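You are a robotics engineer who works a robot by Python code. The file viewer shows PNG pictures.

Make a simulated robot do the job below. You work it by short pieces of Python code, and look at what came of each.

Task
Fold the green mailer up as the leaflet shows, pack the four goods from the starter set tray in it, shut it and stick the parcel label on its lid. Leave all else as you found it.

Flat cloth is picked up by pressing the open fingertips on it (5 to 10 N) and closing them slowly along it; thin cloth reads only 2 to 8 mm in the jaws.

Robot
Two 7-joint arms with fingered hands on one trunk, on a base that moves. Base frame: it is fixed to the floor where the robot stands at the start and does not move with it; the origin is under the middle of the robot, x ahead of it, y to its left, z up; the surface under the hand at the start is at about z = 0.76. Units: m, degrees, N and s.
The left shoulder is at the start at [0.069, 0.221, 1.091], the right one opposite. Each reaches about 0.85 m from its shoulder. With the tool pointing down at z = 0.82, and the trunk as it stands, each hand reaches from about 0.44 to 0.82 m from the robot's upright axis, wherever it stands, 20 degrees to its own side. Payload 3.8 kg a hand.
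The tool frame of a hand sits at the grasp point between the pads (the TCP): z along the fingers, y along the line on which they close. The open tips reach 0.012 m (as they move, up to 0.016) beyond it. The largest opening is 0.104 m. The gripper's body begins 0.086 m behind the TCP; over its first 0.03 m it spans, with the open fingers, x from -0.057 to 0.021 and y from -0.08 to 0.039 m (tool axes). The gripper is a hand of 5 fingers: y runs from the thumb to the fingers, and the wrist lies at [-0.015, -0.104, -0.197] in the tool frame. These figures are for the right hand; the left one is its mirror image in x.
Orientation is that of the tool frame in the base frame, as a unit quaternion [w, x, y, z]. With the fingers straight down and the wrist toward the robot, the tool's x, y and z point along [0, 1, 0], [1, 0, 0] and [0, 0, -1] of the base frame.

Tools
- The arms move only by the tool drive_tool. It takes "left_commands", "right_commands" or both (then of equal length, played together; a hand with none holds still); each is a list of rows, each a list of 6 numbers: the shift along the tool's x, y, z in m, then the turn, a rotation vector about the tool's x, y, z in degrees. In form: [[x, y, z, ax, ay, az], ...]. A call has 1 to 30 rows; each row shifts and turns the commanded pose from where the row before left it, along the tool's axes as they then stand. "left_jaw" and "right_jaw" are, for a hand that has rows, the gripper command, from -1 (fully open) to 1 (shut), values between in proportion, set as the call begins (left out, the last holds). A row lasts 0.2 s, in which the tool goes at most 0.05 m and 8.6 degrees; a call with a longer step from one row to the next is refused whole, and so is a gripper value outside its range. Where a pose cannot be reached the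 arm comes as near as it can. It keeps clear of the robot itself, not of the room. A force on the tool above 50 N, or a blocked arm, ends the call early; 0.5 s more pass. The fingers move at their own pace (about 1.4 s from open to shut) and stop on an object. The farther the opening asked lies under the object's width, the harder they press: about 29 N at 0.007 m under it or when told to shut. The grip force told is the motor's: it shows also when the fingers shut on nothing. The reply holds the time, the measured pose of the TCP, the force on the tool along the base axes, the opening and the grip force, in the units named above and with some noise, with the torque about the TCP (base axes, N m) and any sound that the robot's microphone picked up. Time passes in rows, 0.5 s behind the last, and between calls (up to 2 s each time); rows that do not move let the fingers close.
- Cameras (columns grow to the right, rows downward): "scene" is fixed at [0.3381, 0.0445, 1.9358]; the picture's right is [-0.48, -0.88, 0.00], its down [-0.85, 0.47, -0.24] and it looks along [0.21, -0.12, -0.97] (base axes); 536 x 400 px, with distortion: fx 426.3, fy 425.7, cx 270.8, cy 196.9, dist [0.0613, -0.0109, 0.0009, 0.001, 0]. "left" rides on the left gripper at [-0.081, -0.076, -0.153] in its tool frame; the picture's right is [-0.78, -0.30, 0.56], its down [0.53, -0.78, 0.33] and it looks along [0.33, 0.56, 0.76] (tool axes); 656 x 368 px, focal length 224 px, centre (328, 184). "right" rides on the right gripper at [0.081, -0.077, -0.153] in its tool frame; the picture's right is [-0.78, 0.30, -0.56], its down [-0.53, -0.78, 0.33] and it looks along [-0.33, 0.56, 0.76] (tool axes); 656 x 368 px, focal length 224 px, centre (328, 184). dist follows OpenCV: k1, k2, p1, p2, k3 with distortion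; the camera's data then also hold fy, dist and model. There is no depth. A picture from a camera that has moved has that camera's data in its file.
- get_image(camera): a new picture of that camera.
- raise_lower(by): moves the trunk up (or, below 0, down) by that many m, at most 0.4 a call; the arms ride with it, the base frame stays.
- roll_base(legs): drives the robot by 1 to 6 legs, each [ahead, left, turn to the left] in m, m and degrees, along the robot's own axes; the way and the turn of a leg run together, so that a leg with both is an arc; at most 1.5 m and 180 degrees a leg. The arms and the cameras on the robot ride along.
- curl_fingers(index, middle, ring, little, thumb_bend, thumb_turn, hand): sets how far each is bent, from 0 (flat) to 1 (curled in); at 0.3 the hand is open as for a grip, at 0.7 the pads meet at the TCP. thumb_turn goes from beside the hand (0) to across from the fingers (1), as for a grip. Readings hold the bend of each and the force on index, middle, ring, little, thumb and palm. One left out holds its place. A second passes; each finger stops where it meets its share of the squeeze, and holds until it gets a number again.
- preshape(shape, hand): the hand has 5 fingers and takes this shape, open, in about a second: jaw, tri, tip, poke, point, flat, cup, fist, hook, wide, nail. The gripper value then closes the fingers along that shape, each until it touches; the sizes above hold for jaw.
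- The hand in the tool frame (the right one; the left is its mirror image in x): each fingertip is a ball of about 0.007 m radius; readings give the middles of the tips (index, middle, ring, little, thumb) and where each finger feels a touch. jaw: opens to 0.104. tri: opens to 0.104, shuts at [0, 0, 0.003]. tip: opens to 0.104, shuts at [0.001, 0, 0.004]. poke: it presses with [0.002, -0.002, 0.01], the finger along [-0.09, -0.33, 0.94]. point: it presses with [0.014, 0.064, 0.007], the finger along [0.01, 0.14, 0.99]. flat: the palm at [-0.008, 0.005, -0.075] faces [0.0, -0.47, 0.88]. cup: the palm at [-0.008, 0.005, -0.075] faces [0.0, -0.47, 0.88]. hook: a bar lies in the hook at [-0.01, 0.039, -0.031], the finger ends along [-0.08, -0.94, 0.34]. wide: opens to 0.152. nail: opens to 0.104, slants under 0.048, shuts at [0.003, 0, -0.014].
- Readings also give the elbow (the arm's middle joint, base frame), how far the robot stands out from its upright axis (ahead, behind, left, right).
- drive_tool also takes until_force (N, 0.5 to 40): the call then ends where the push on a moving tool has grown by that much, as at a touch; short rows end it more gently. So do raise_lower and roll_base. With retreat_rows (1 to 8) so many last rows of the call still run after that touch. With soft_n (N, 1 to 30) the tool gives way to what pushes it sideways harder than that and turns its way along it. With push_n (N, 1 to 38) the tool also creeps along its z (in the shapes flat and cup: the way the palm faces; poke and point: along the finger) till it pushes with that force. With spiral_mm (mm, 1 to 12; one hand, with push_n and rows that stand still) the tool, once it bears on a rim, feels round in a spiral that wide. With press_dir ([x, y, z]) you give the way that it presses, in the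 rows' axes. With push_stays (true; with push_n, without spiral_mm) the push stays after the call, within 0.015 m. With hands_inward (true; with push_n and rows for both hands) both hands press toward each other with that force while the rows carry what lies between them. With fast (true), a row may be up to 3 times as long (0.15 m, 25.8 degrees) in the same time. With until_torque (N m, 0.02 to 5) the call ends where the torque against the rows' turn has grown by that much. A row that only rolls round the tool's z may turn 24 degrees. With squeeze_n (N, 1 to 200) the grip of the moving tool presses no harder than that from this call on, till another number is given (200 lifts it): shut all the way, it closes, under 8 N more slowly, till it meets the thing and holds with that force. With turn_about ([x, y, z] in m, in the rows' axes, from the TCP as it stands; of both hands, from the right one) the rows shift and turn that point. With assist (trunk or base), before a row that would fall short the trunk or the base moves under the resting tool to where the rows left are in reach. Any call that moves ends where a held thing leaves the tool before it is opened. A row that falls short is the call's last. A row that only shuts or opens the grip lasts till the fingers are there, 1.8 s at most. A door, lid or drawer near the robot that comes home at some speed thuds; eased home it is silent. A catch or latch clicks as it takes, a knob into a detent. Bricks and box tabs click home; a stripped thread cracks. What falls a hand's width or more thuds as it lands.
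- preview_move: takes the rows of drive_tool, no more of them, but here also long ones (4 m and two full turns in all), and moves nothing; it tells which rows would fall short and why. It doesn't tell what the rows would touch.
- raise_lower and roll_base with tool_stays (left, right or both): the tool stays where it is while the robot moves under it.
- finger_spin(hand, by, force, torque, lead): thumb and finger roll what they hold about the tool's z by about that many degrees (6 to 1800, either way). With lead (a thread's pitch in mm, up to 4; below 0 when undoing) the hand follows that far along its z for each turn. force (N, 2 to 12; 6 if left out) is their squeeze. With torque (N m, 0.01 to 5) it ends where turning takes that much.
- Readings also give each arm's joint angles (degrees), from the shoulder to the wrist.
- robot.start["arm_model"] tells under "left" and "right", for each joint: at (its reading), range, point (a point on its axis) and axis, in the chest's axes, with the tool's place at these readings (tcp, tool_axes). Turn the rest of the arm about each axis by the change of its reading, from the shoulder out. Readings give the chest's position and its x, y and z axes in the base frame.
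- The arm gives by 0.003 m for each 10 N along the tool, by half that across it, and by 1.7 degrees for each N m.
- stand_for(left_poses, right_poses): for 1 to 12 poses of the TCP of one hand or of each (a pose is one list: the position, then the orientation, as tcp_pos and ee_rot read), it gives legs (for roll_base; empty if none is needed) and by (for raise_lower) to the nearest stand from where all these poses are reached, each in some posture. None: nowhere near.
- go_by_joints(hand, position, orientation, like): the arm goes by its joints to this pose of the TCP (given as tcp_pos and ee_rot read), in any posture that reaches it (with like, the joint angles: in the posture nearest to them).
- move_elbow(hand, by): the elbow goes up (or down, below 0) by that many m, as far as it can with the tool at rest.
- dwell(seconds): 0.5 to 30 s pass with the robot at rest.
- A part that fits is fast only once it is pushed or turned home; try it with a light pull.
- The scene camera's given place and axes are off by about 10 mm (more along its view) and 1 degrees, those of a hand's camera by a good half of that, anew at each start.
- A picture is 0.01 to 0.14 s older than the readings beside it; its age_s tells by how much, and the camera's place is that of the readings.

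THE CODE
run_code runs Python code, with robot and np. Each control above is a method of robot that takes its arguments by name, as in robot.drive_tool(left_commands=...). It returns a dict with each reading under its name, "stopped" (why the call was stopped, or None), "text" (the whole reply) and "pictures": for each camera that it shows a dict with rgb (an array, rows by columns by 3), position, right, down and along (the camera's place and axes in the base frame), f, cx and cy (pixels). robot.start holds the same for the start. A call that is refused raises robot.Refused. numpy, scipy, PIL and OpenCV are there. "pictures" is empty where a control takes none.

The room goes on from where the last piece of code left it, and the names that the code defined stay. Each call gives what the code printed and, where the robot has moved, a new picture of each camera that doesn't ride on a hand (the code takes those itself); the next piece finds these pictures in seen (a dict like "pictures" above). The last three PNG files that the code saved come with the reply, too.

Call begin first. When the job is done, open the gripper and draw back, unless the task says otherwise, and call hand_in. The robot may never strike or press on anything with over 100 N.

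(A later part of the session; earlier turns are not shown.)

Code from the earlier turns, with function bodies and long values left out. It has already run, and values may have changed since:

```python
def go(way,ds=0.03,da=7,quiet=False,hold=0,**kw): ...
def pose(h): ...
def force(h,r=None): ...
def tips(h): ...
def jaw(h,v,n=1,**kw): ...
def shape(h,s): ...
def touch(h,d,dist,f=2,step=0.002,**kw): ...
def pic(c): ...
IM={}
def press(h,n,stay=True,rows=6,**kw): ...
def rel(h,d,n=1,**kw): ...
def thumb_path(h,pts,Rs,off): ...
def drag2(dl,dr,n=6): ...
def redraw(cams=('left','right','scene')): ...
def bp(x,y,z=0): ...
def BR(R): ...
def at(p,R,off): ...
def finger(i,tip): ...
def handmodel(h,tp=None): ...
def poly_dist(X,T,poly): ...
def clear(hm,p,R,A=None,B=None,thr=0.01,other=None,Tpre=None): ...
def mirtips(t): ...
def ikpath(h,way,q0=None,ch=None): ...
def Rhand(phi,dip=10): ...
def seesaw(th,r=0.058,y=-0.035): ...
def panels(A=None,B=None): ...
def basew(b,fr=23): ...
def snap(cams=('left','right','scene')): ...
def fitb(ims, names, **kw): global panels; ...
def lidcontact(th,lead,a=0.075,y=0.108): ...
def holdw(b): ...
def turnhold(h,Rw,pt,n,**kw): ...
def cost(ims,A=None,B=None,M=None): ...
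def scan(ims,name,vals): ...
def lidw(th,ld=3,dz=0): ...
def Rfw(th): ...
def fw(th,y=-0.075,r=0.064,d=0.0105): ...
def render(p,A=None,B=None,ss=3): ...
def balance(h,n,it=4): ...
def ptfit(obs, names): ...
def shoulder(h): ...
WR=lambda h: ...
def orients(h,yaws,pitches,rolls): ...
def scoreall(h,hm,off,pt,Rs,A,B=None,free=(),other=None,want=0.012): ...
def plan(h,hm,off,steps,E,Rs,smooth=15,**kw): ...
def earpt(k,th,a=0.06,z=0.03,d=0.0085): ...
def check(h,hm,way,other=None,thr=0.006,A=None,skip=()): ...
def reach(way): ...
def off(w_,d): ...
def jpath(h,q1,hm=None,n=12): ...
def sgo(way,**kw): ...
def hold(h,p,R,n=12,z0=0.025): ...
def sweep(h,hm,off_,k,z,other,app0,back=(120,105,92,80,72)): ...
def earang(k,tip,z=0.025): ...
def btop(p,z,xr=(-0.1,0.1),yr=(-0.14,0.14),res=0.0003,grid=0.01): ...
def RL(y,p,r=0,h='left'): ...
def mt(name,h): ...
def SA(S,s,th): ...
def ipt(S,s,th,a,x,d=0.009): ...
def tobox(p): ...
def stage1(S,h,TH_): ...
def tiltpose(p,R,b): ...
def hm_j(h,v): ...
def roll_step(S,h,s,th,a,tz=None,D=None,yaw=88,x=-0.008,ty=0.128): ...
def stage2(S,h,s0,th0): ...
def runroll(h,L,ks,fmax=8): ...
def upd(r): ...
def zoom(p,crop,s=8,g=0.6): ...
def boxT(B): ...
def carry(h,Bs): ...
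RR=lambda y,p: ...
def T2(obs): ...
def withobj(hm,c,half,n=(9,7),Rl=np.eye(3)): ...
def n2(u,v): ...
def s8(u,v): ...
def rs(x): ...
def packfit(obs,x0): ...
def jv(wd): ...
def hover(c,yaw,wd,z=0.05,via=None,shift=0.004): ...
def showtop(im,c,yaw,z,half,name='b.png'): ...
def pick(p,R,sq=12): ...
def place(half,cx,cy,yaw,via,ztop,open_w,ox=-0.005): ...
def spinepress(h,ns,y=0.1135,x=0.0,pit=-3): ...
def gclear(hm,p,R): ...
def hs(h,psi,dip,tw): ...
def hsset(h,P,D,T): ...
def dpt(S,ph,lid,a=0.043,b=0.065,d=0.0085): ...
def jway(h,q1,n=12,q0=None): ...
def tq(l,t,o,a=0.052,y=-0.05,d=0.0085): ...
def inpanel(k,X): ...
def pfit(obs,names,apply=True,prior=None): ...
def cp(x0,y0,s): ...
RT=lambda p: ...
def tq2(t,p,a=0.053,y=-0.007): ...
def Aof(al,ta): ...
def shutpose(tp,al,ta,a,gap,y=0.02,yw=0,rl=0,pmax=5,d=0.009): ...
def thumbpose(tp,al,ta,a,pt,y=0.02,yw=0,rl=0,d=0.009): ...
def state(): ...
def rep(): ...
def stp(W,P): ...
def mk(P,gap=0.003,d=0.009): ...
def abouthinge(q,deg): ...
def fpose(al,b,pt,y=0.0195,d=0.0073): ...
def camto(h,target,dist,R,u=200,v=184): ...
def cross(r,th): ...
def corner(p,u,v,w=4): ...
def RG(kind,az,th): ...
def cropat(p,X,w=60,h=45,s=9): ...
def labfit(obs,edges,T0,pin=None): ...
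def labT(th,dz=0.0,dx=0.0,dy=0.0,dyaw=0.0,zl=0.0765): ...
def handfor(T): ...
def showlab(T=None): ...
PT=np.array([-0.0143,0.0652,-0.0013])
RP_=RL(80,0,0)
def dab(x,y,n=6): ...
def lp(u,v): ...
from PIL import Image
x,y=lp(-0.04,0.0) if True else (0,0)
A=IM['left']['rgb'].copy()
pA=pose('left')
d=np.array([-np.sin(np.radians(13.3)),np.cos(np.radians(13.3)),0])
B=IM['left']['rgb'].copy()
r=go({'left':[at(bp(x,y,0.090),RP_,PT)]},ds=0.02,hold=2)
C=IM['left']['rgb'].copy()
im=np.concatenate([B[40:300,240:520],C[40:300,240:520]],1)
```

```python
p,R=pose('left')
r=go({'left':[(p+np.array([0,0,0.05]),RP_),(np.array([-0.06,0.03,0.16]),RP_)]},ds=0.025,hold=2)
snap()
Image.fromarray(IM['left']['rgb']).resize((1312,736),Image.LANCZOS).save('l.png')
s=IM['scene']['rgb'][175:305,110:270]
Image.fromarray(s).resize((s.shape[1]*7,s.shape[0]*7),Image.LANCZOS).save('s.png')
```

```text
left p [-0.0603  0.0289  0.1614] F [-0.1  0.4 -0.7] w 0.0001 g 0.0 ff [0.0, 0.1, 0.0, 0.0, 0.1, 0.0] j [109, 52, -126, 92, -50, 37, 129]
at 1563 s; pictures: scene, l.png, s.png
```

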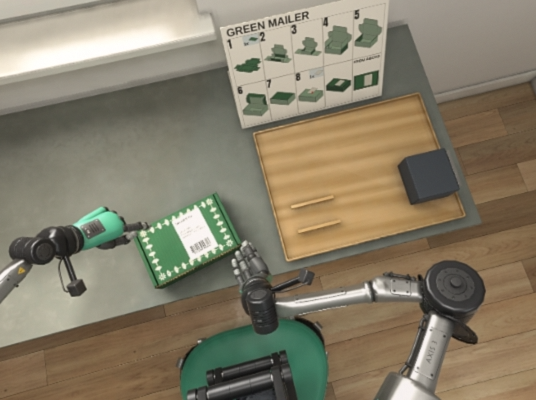

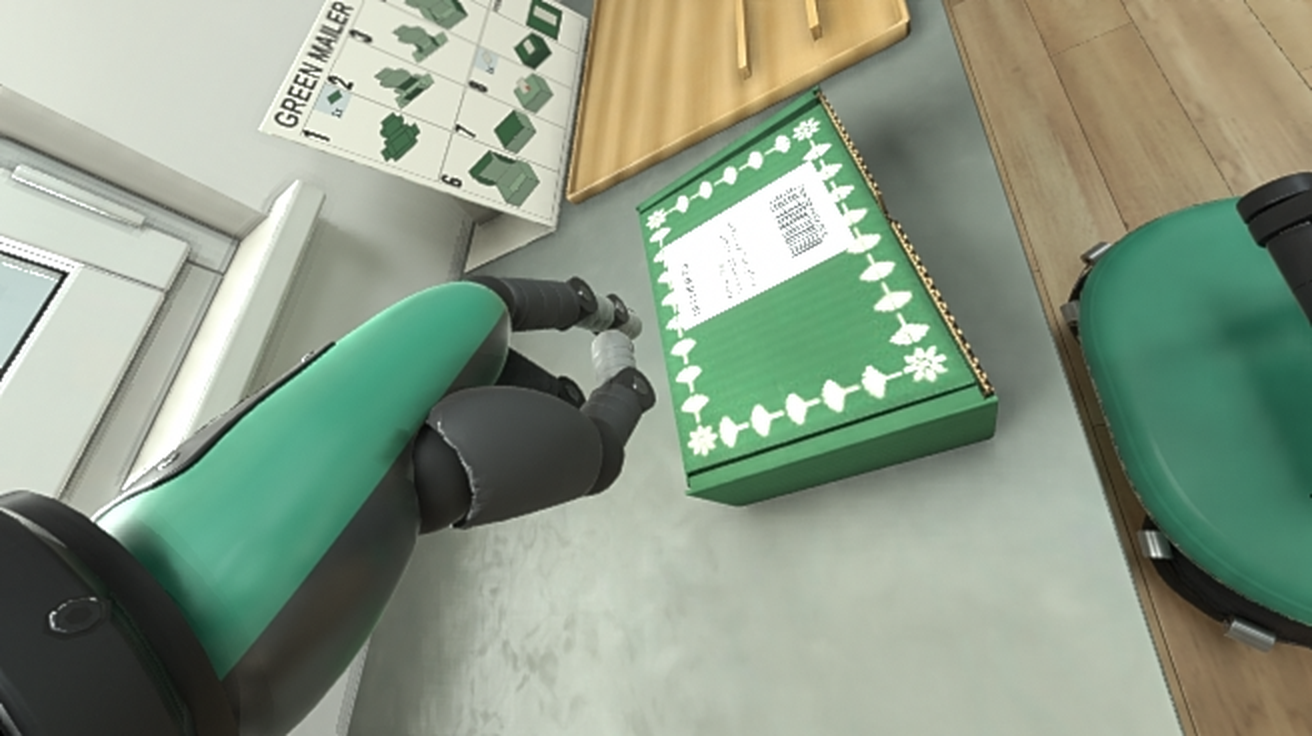

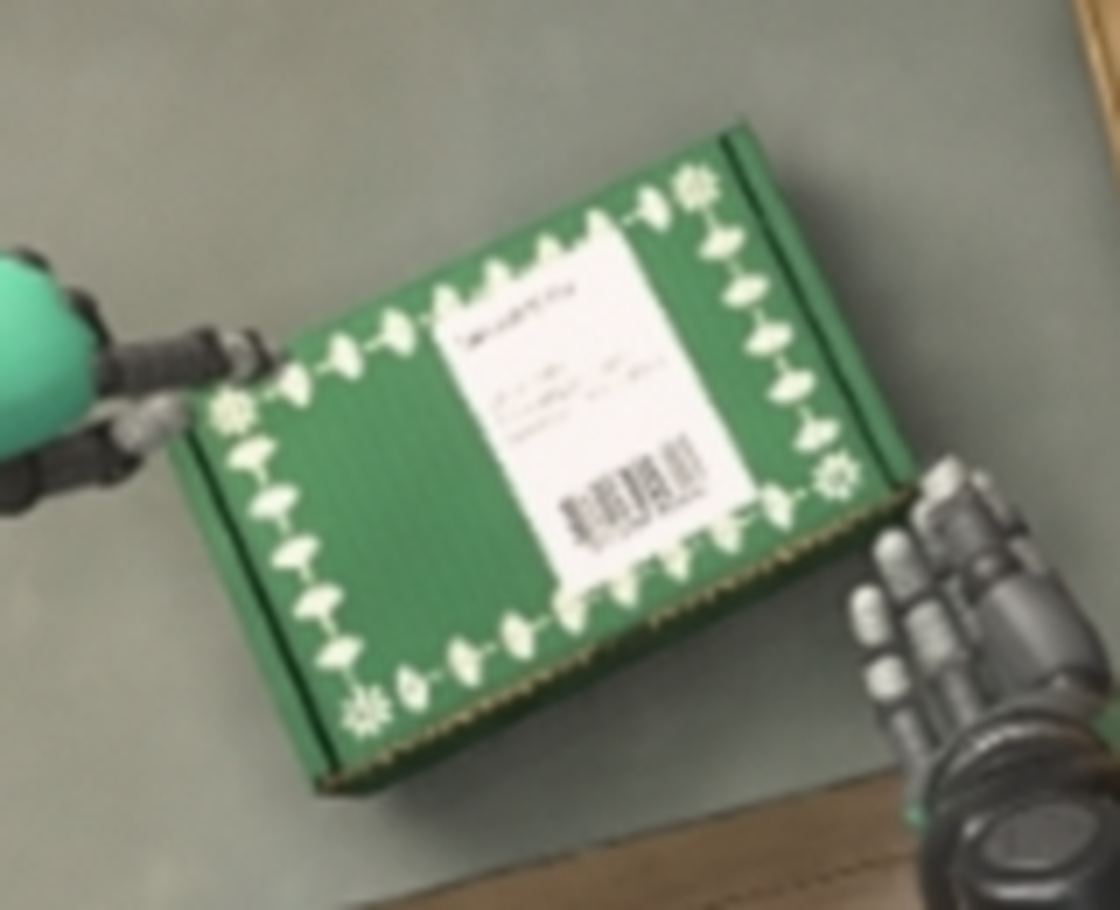

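```python
r=go({'left':[(np.array([-0.12,0.17,0.24]),RP_)]},ds=0.025,hold=1)
shape('left','jaw'); jaw('left',-1)
p,R=pose('right')
dl=R.T@np.array([-0.02,0,0.08])
pv=robot.preview_move(right_commands=[list(dl)+[0,0,0]])
print(pv['text'] if isinstance(pv,dict) else pv)
print(tips('right'))
```

```text
left p [-0.1199  0.1694  0.2355] F [ 0.3 -0.2  0.2] w 0.0001 g 0.0 ff [0.0, 0.0, 0.0, 0.0, 0.0, 0.1] j [119, 78, -122, 99, -55, 59, 122]
every row is in reach
right fingertips at the last pose, as now bent (base frame): [[0.448, 0.033, 1.011], [0.448, 0.05, 1.009], [0.444, 0.066, 1.009], [0.432, 0.082, 1.01], [0.454, 0.04, 1.029]]
[[-0.1517 -0.2556  0.1722]
 [-0.1565 -0.2393  0.1698]
 [-0.1636 -0.2252  0.1698]
 [-0.1787 -0.2125  0.1696]
 [-0.1474 -0.2467  0.1896]]
at 1568 s; pictures: scene
```

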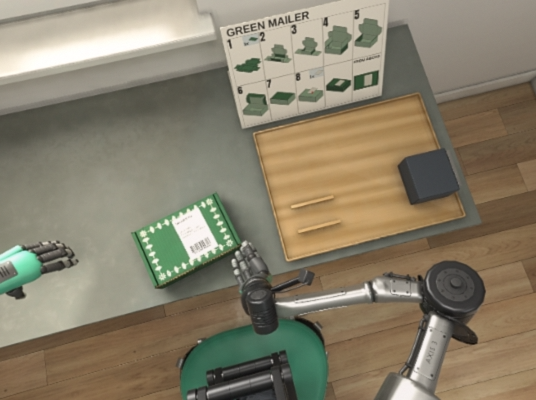

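```python
r=rel('right',np.array([-0.02,0,0.08]),5)
print(pose('right')[0],force('right'))
jaw('right',-1)
r=robot.roll_base(legs=[[-0.10,0,0]]); upd(r); print(r['stopped'])
r=robot.dwell(seconds=5); upd(r)
print(r['text'][:1500])
snap()
Image.fromarray(IM['left']['rgb']).resize((1312,736),Image.LANCZOS).save('l.png')
Image.fromarray(IM['right']['rgb']).resize((1312,736),Image.LANCZOS).save('r.png')
Image.fromarray(IM['scene']['rgb']).resize((1340,1000),Image.LANCZOS).save('s.png')
```

```text
[-0.1724 -0.2505  0.2601] [ 0.9987 -0.6728  0.    ]
None
clock: 1581.0
left_tcp_pos: [0.5077, 0.4577, 0.9954]
left_ee_rot: [-0.001, 0.997, 0.076, -0.001]
left_force: [-0.2, 0.6, 0.0]
left_mean force: [-0.05, 0.0, 0.12]
left_wrist_torque: [0.01, -0.01, -0.01]
left_width: 0.0969
left_gripper_force: 0.1
left_shape: jaw
left_bend: [0.3, 0.3, 0.3, 0.31, 0.34, 0.97]
left_finger forces: [0.0, 0.0, 0.0, 0.0, 0.0, 0.1]
left_fingertips: [[-0.006, 0.0589, 0.0027], [0.0108, 0.0586, 0.0038], [0.0273, 0.0598, -0.0002], [0.043, 0.0558, -0.0181], [0.0004, -0.0606, 0.0012]]
left_joint angles: [118.5, 78.1, -122.4, 98.8, -54.8, 58.6, 121.0]
left_elbow: [0.2202, 0.7187, 1.2411]
right_tcp_pos: [0.3524, 0.0634, 1.0204]
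right_ee_rot: [-0.366, 0.604, -0.57, 0.42]
right_force: [0.0, -0.1, -0.2]
right_mean force: [0.01, -0.09, -0.05]
right_wrist_torque: [0.0, 0.0, 0.03]
right_width: 0.1011
right_gripper_force: 0.1
right_shape: jaw
right_bend: [0.31, 0.3, 0.3, 0.33, 0.3, 0.97]
right_finger forces: [0.0, 0.0, 0.0, 0.0, 0.0, 0.0]
right_fingertips: [[0.0056, 0.0586, 0.0033], [-0.0116, 0.0589, 0.0041], [-0.0263, 0.0586, -0.0003], [-0.0424, 0.0548, -0.0183], [-0.0001, -0.0596, 0.0026]]
right_joint angles: [82.9, 51.5, -87.0, 142.1, -129.6, 89.0, 74.4]
right_elbow: [0.1034, -0.2162, 1.1837]
trunk travel left (down, up): [-0.295, 0.161]
robot x, y, heading: [-0.017, 0.2587, -14.2]
stands out: [0.528, 0.389, 0.566, 0.48]
chest position: [-0.0257, 0.2627, 1.2242]
chest axes: [[0.9656, -0.2505, -0.0697], [0.2511, 0.968, -0.0001], [0.0675, -0.0174, 0.9976]]
at 1586 s; pictures: scene, l.png, r.png, s.png
```

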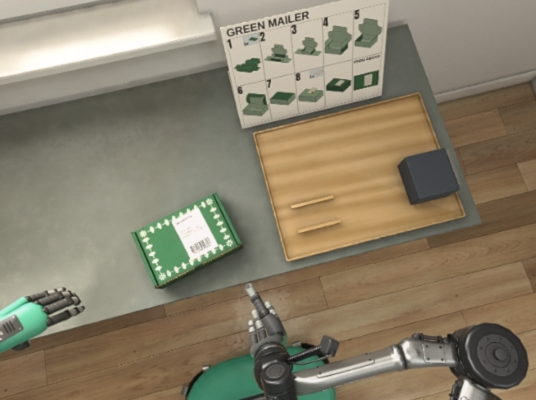

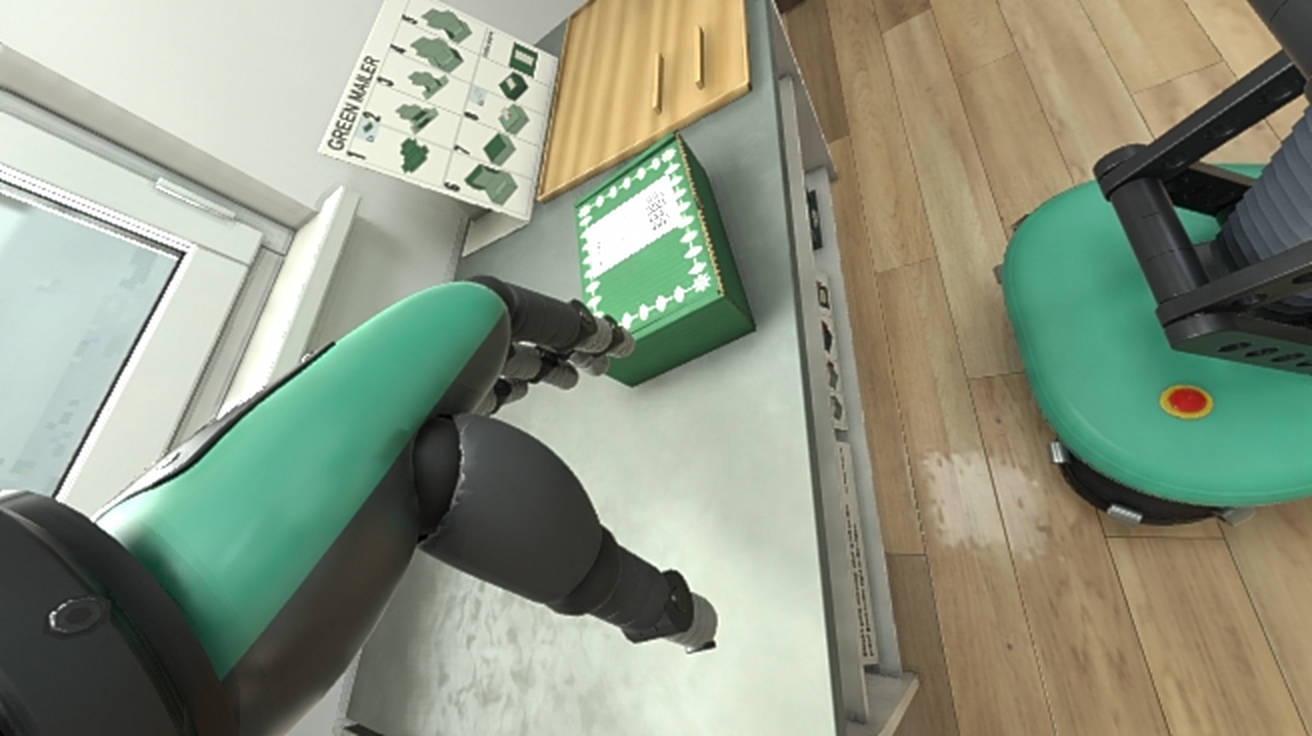

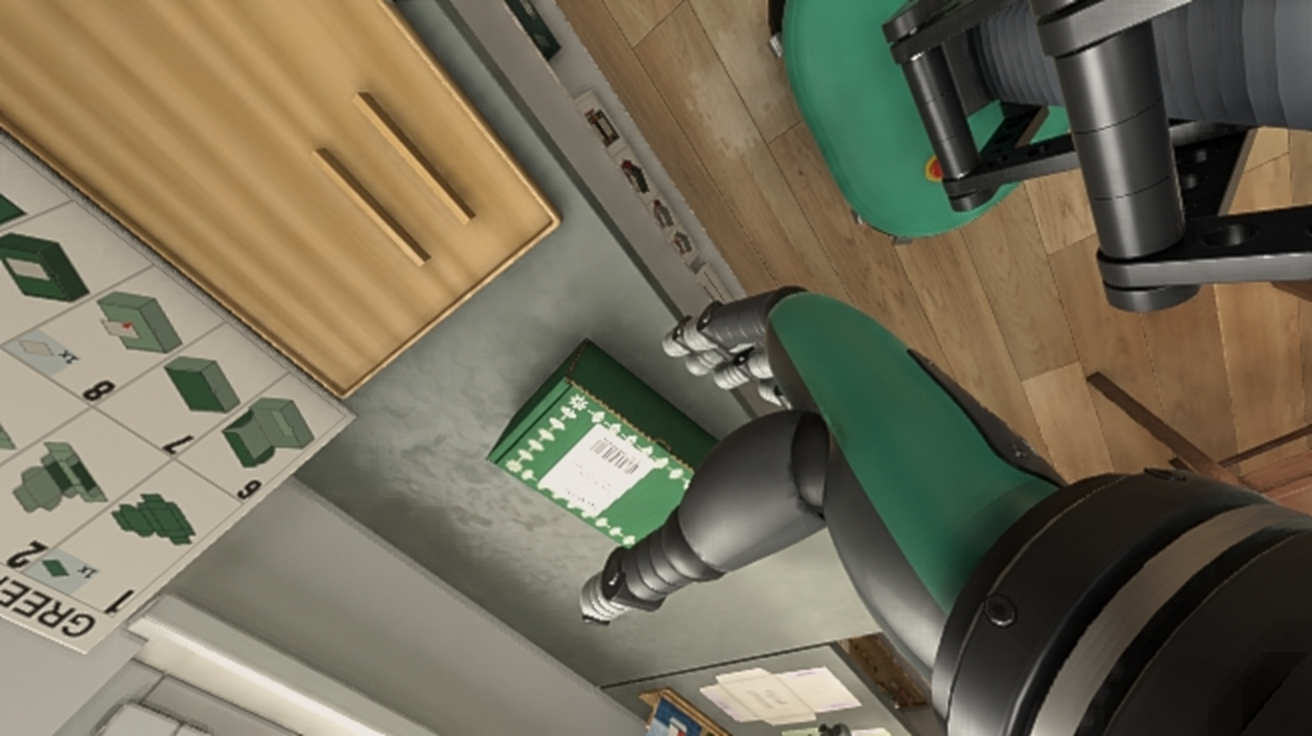

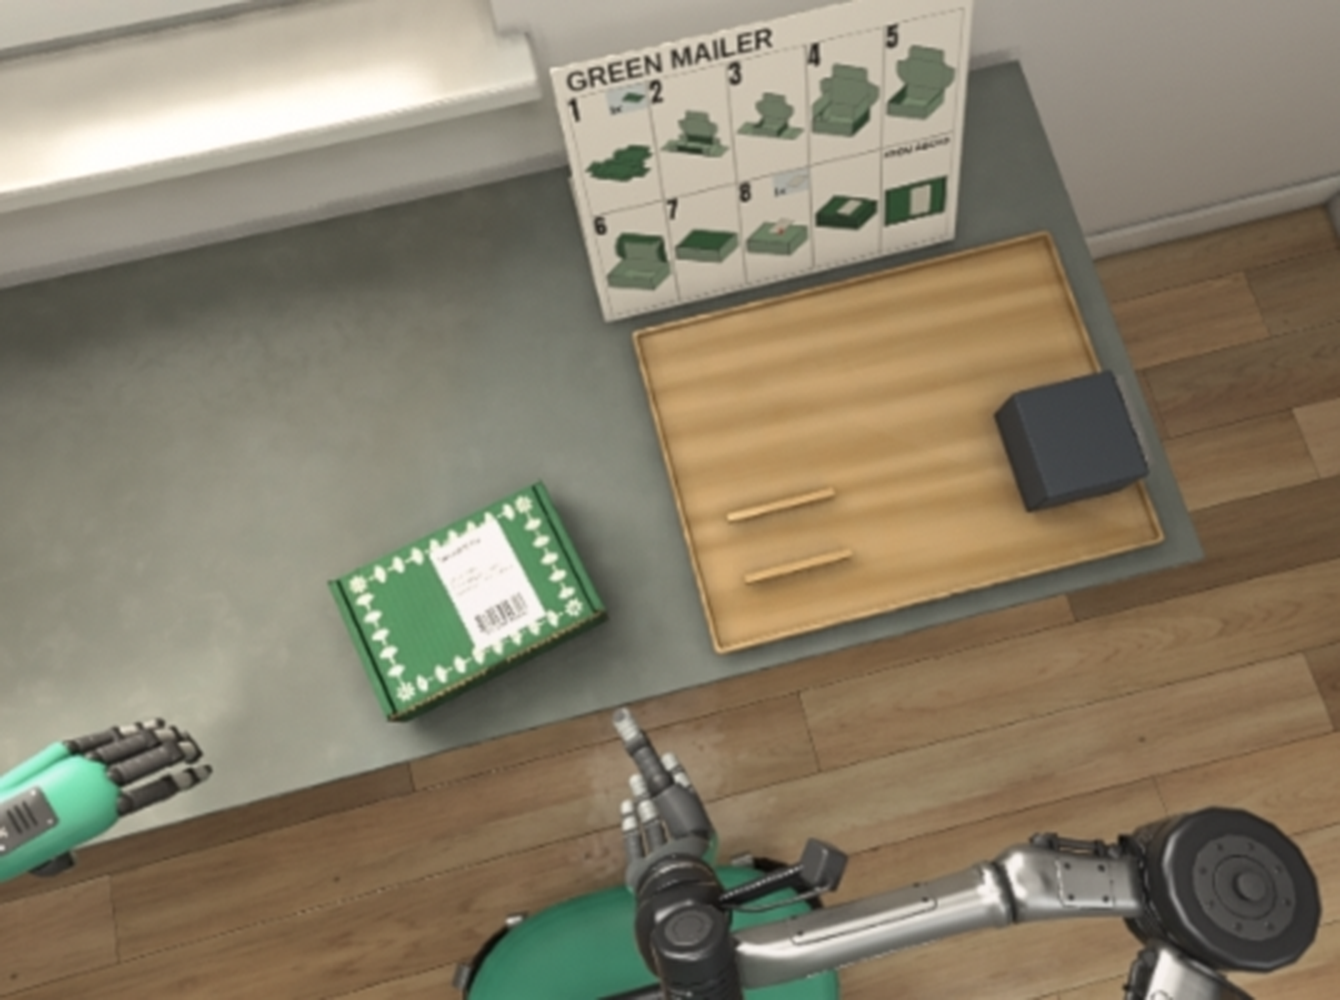

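```python
S0=robot.start['pictures']['scene']['rgb']; S1=IM['scene']['rgb']
im=np.concatenate([S0,S1],1)
Image.fromarray(im).resize((int(im.shape[1]*1.8),int(im.shape[0]*1.8)),Image.LANCZOS).save('cmp.png')
```

```text
at 1586 s; pictures: cmp.png
```

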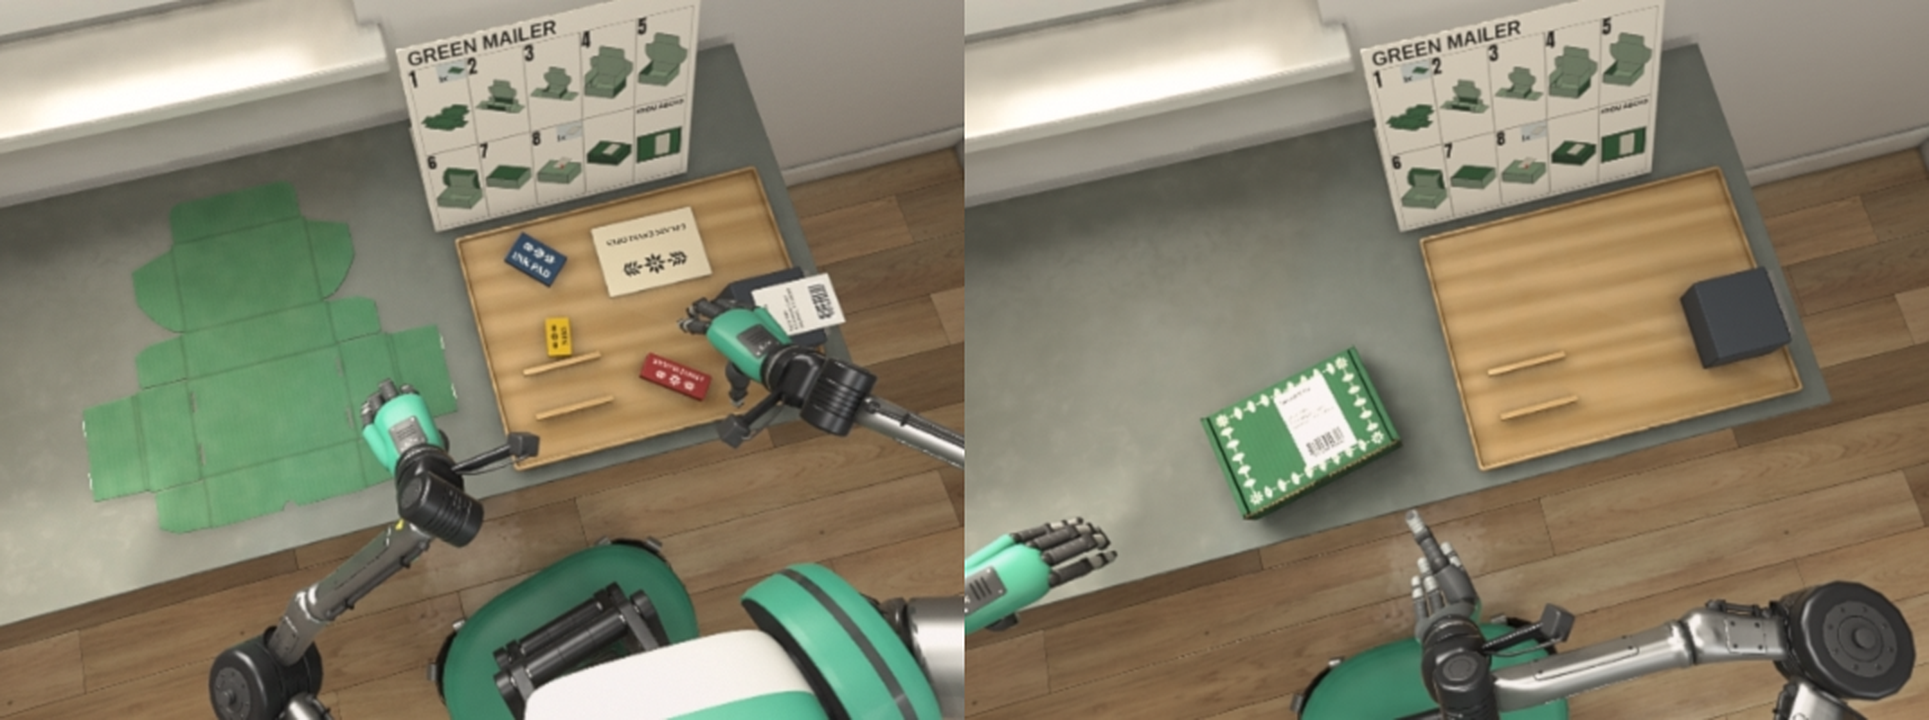

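Request:
hand_in()

```text
Handed in.
```

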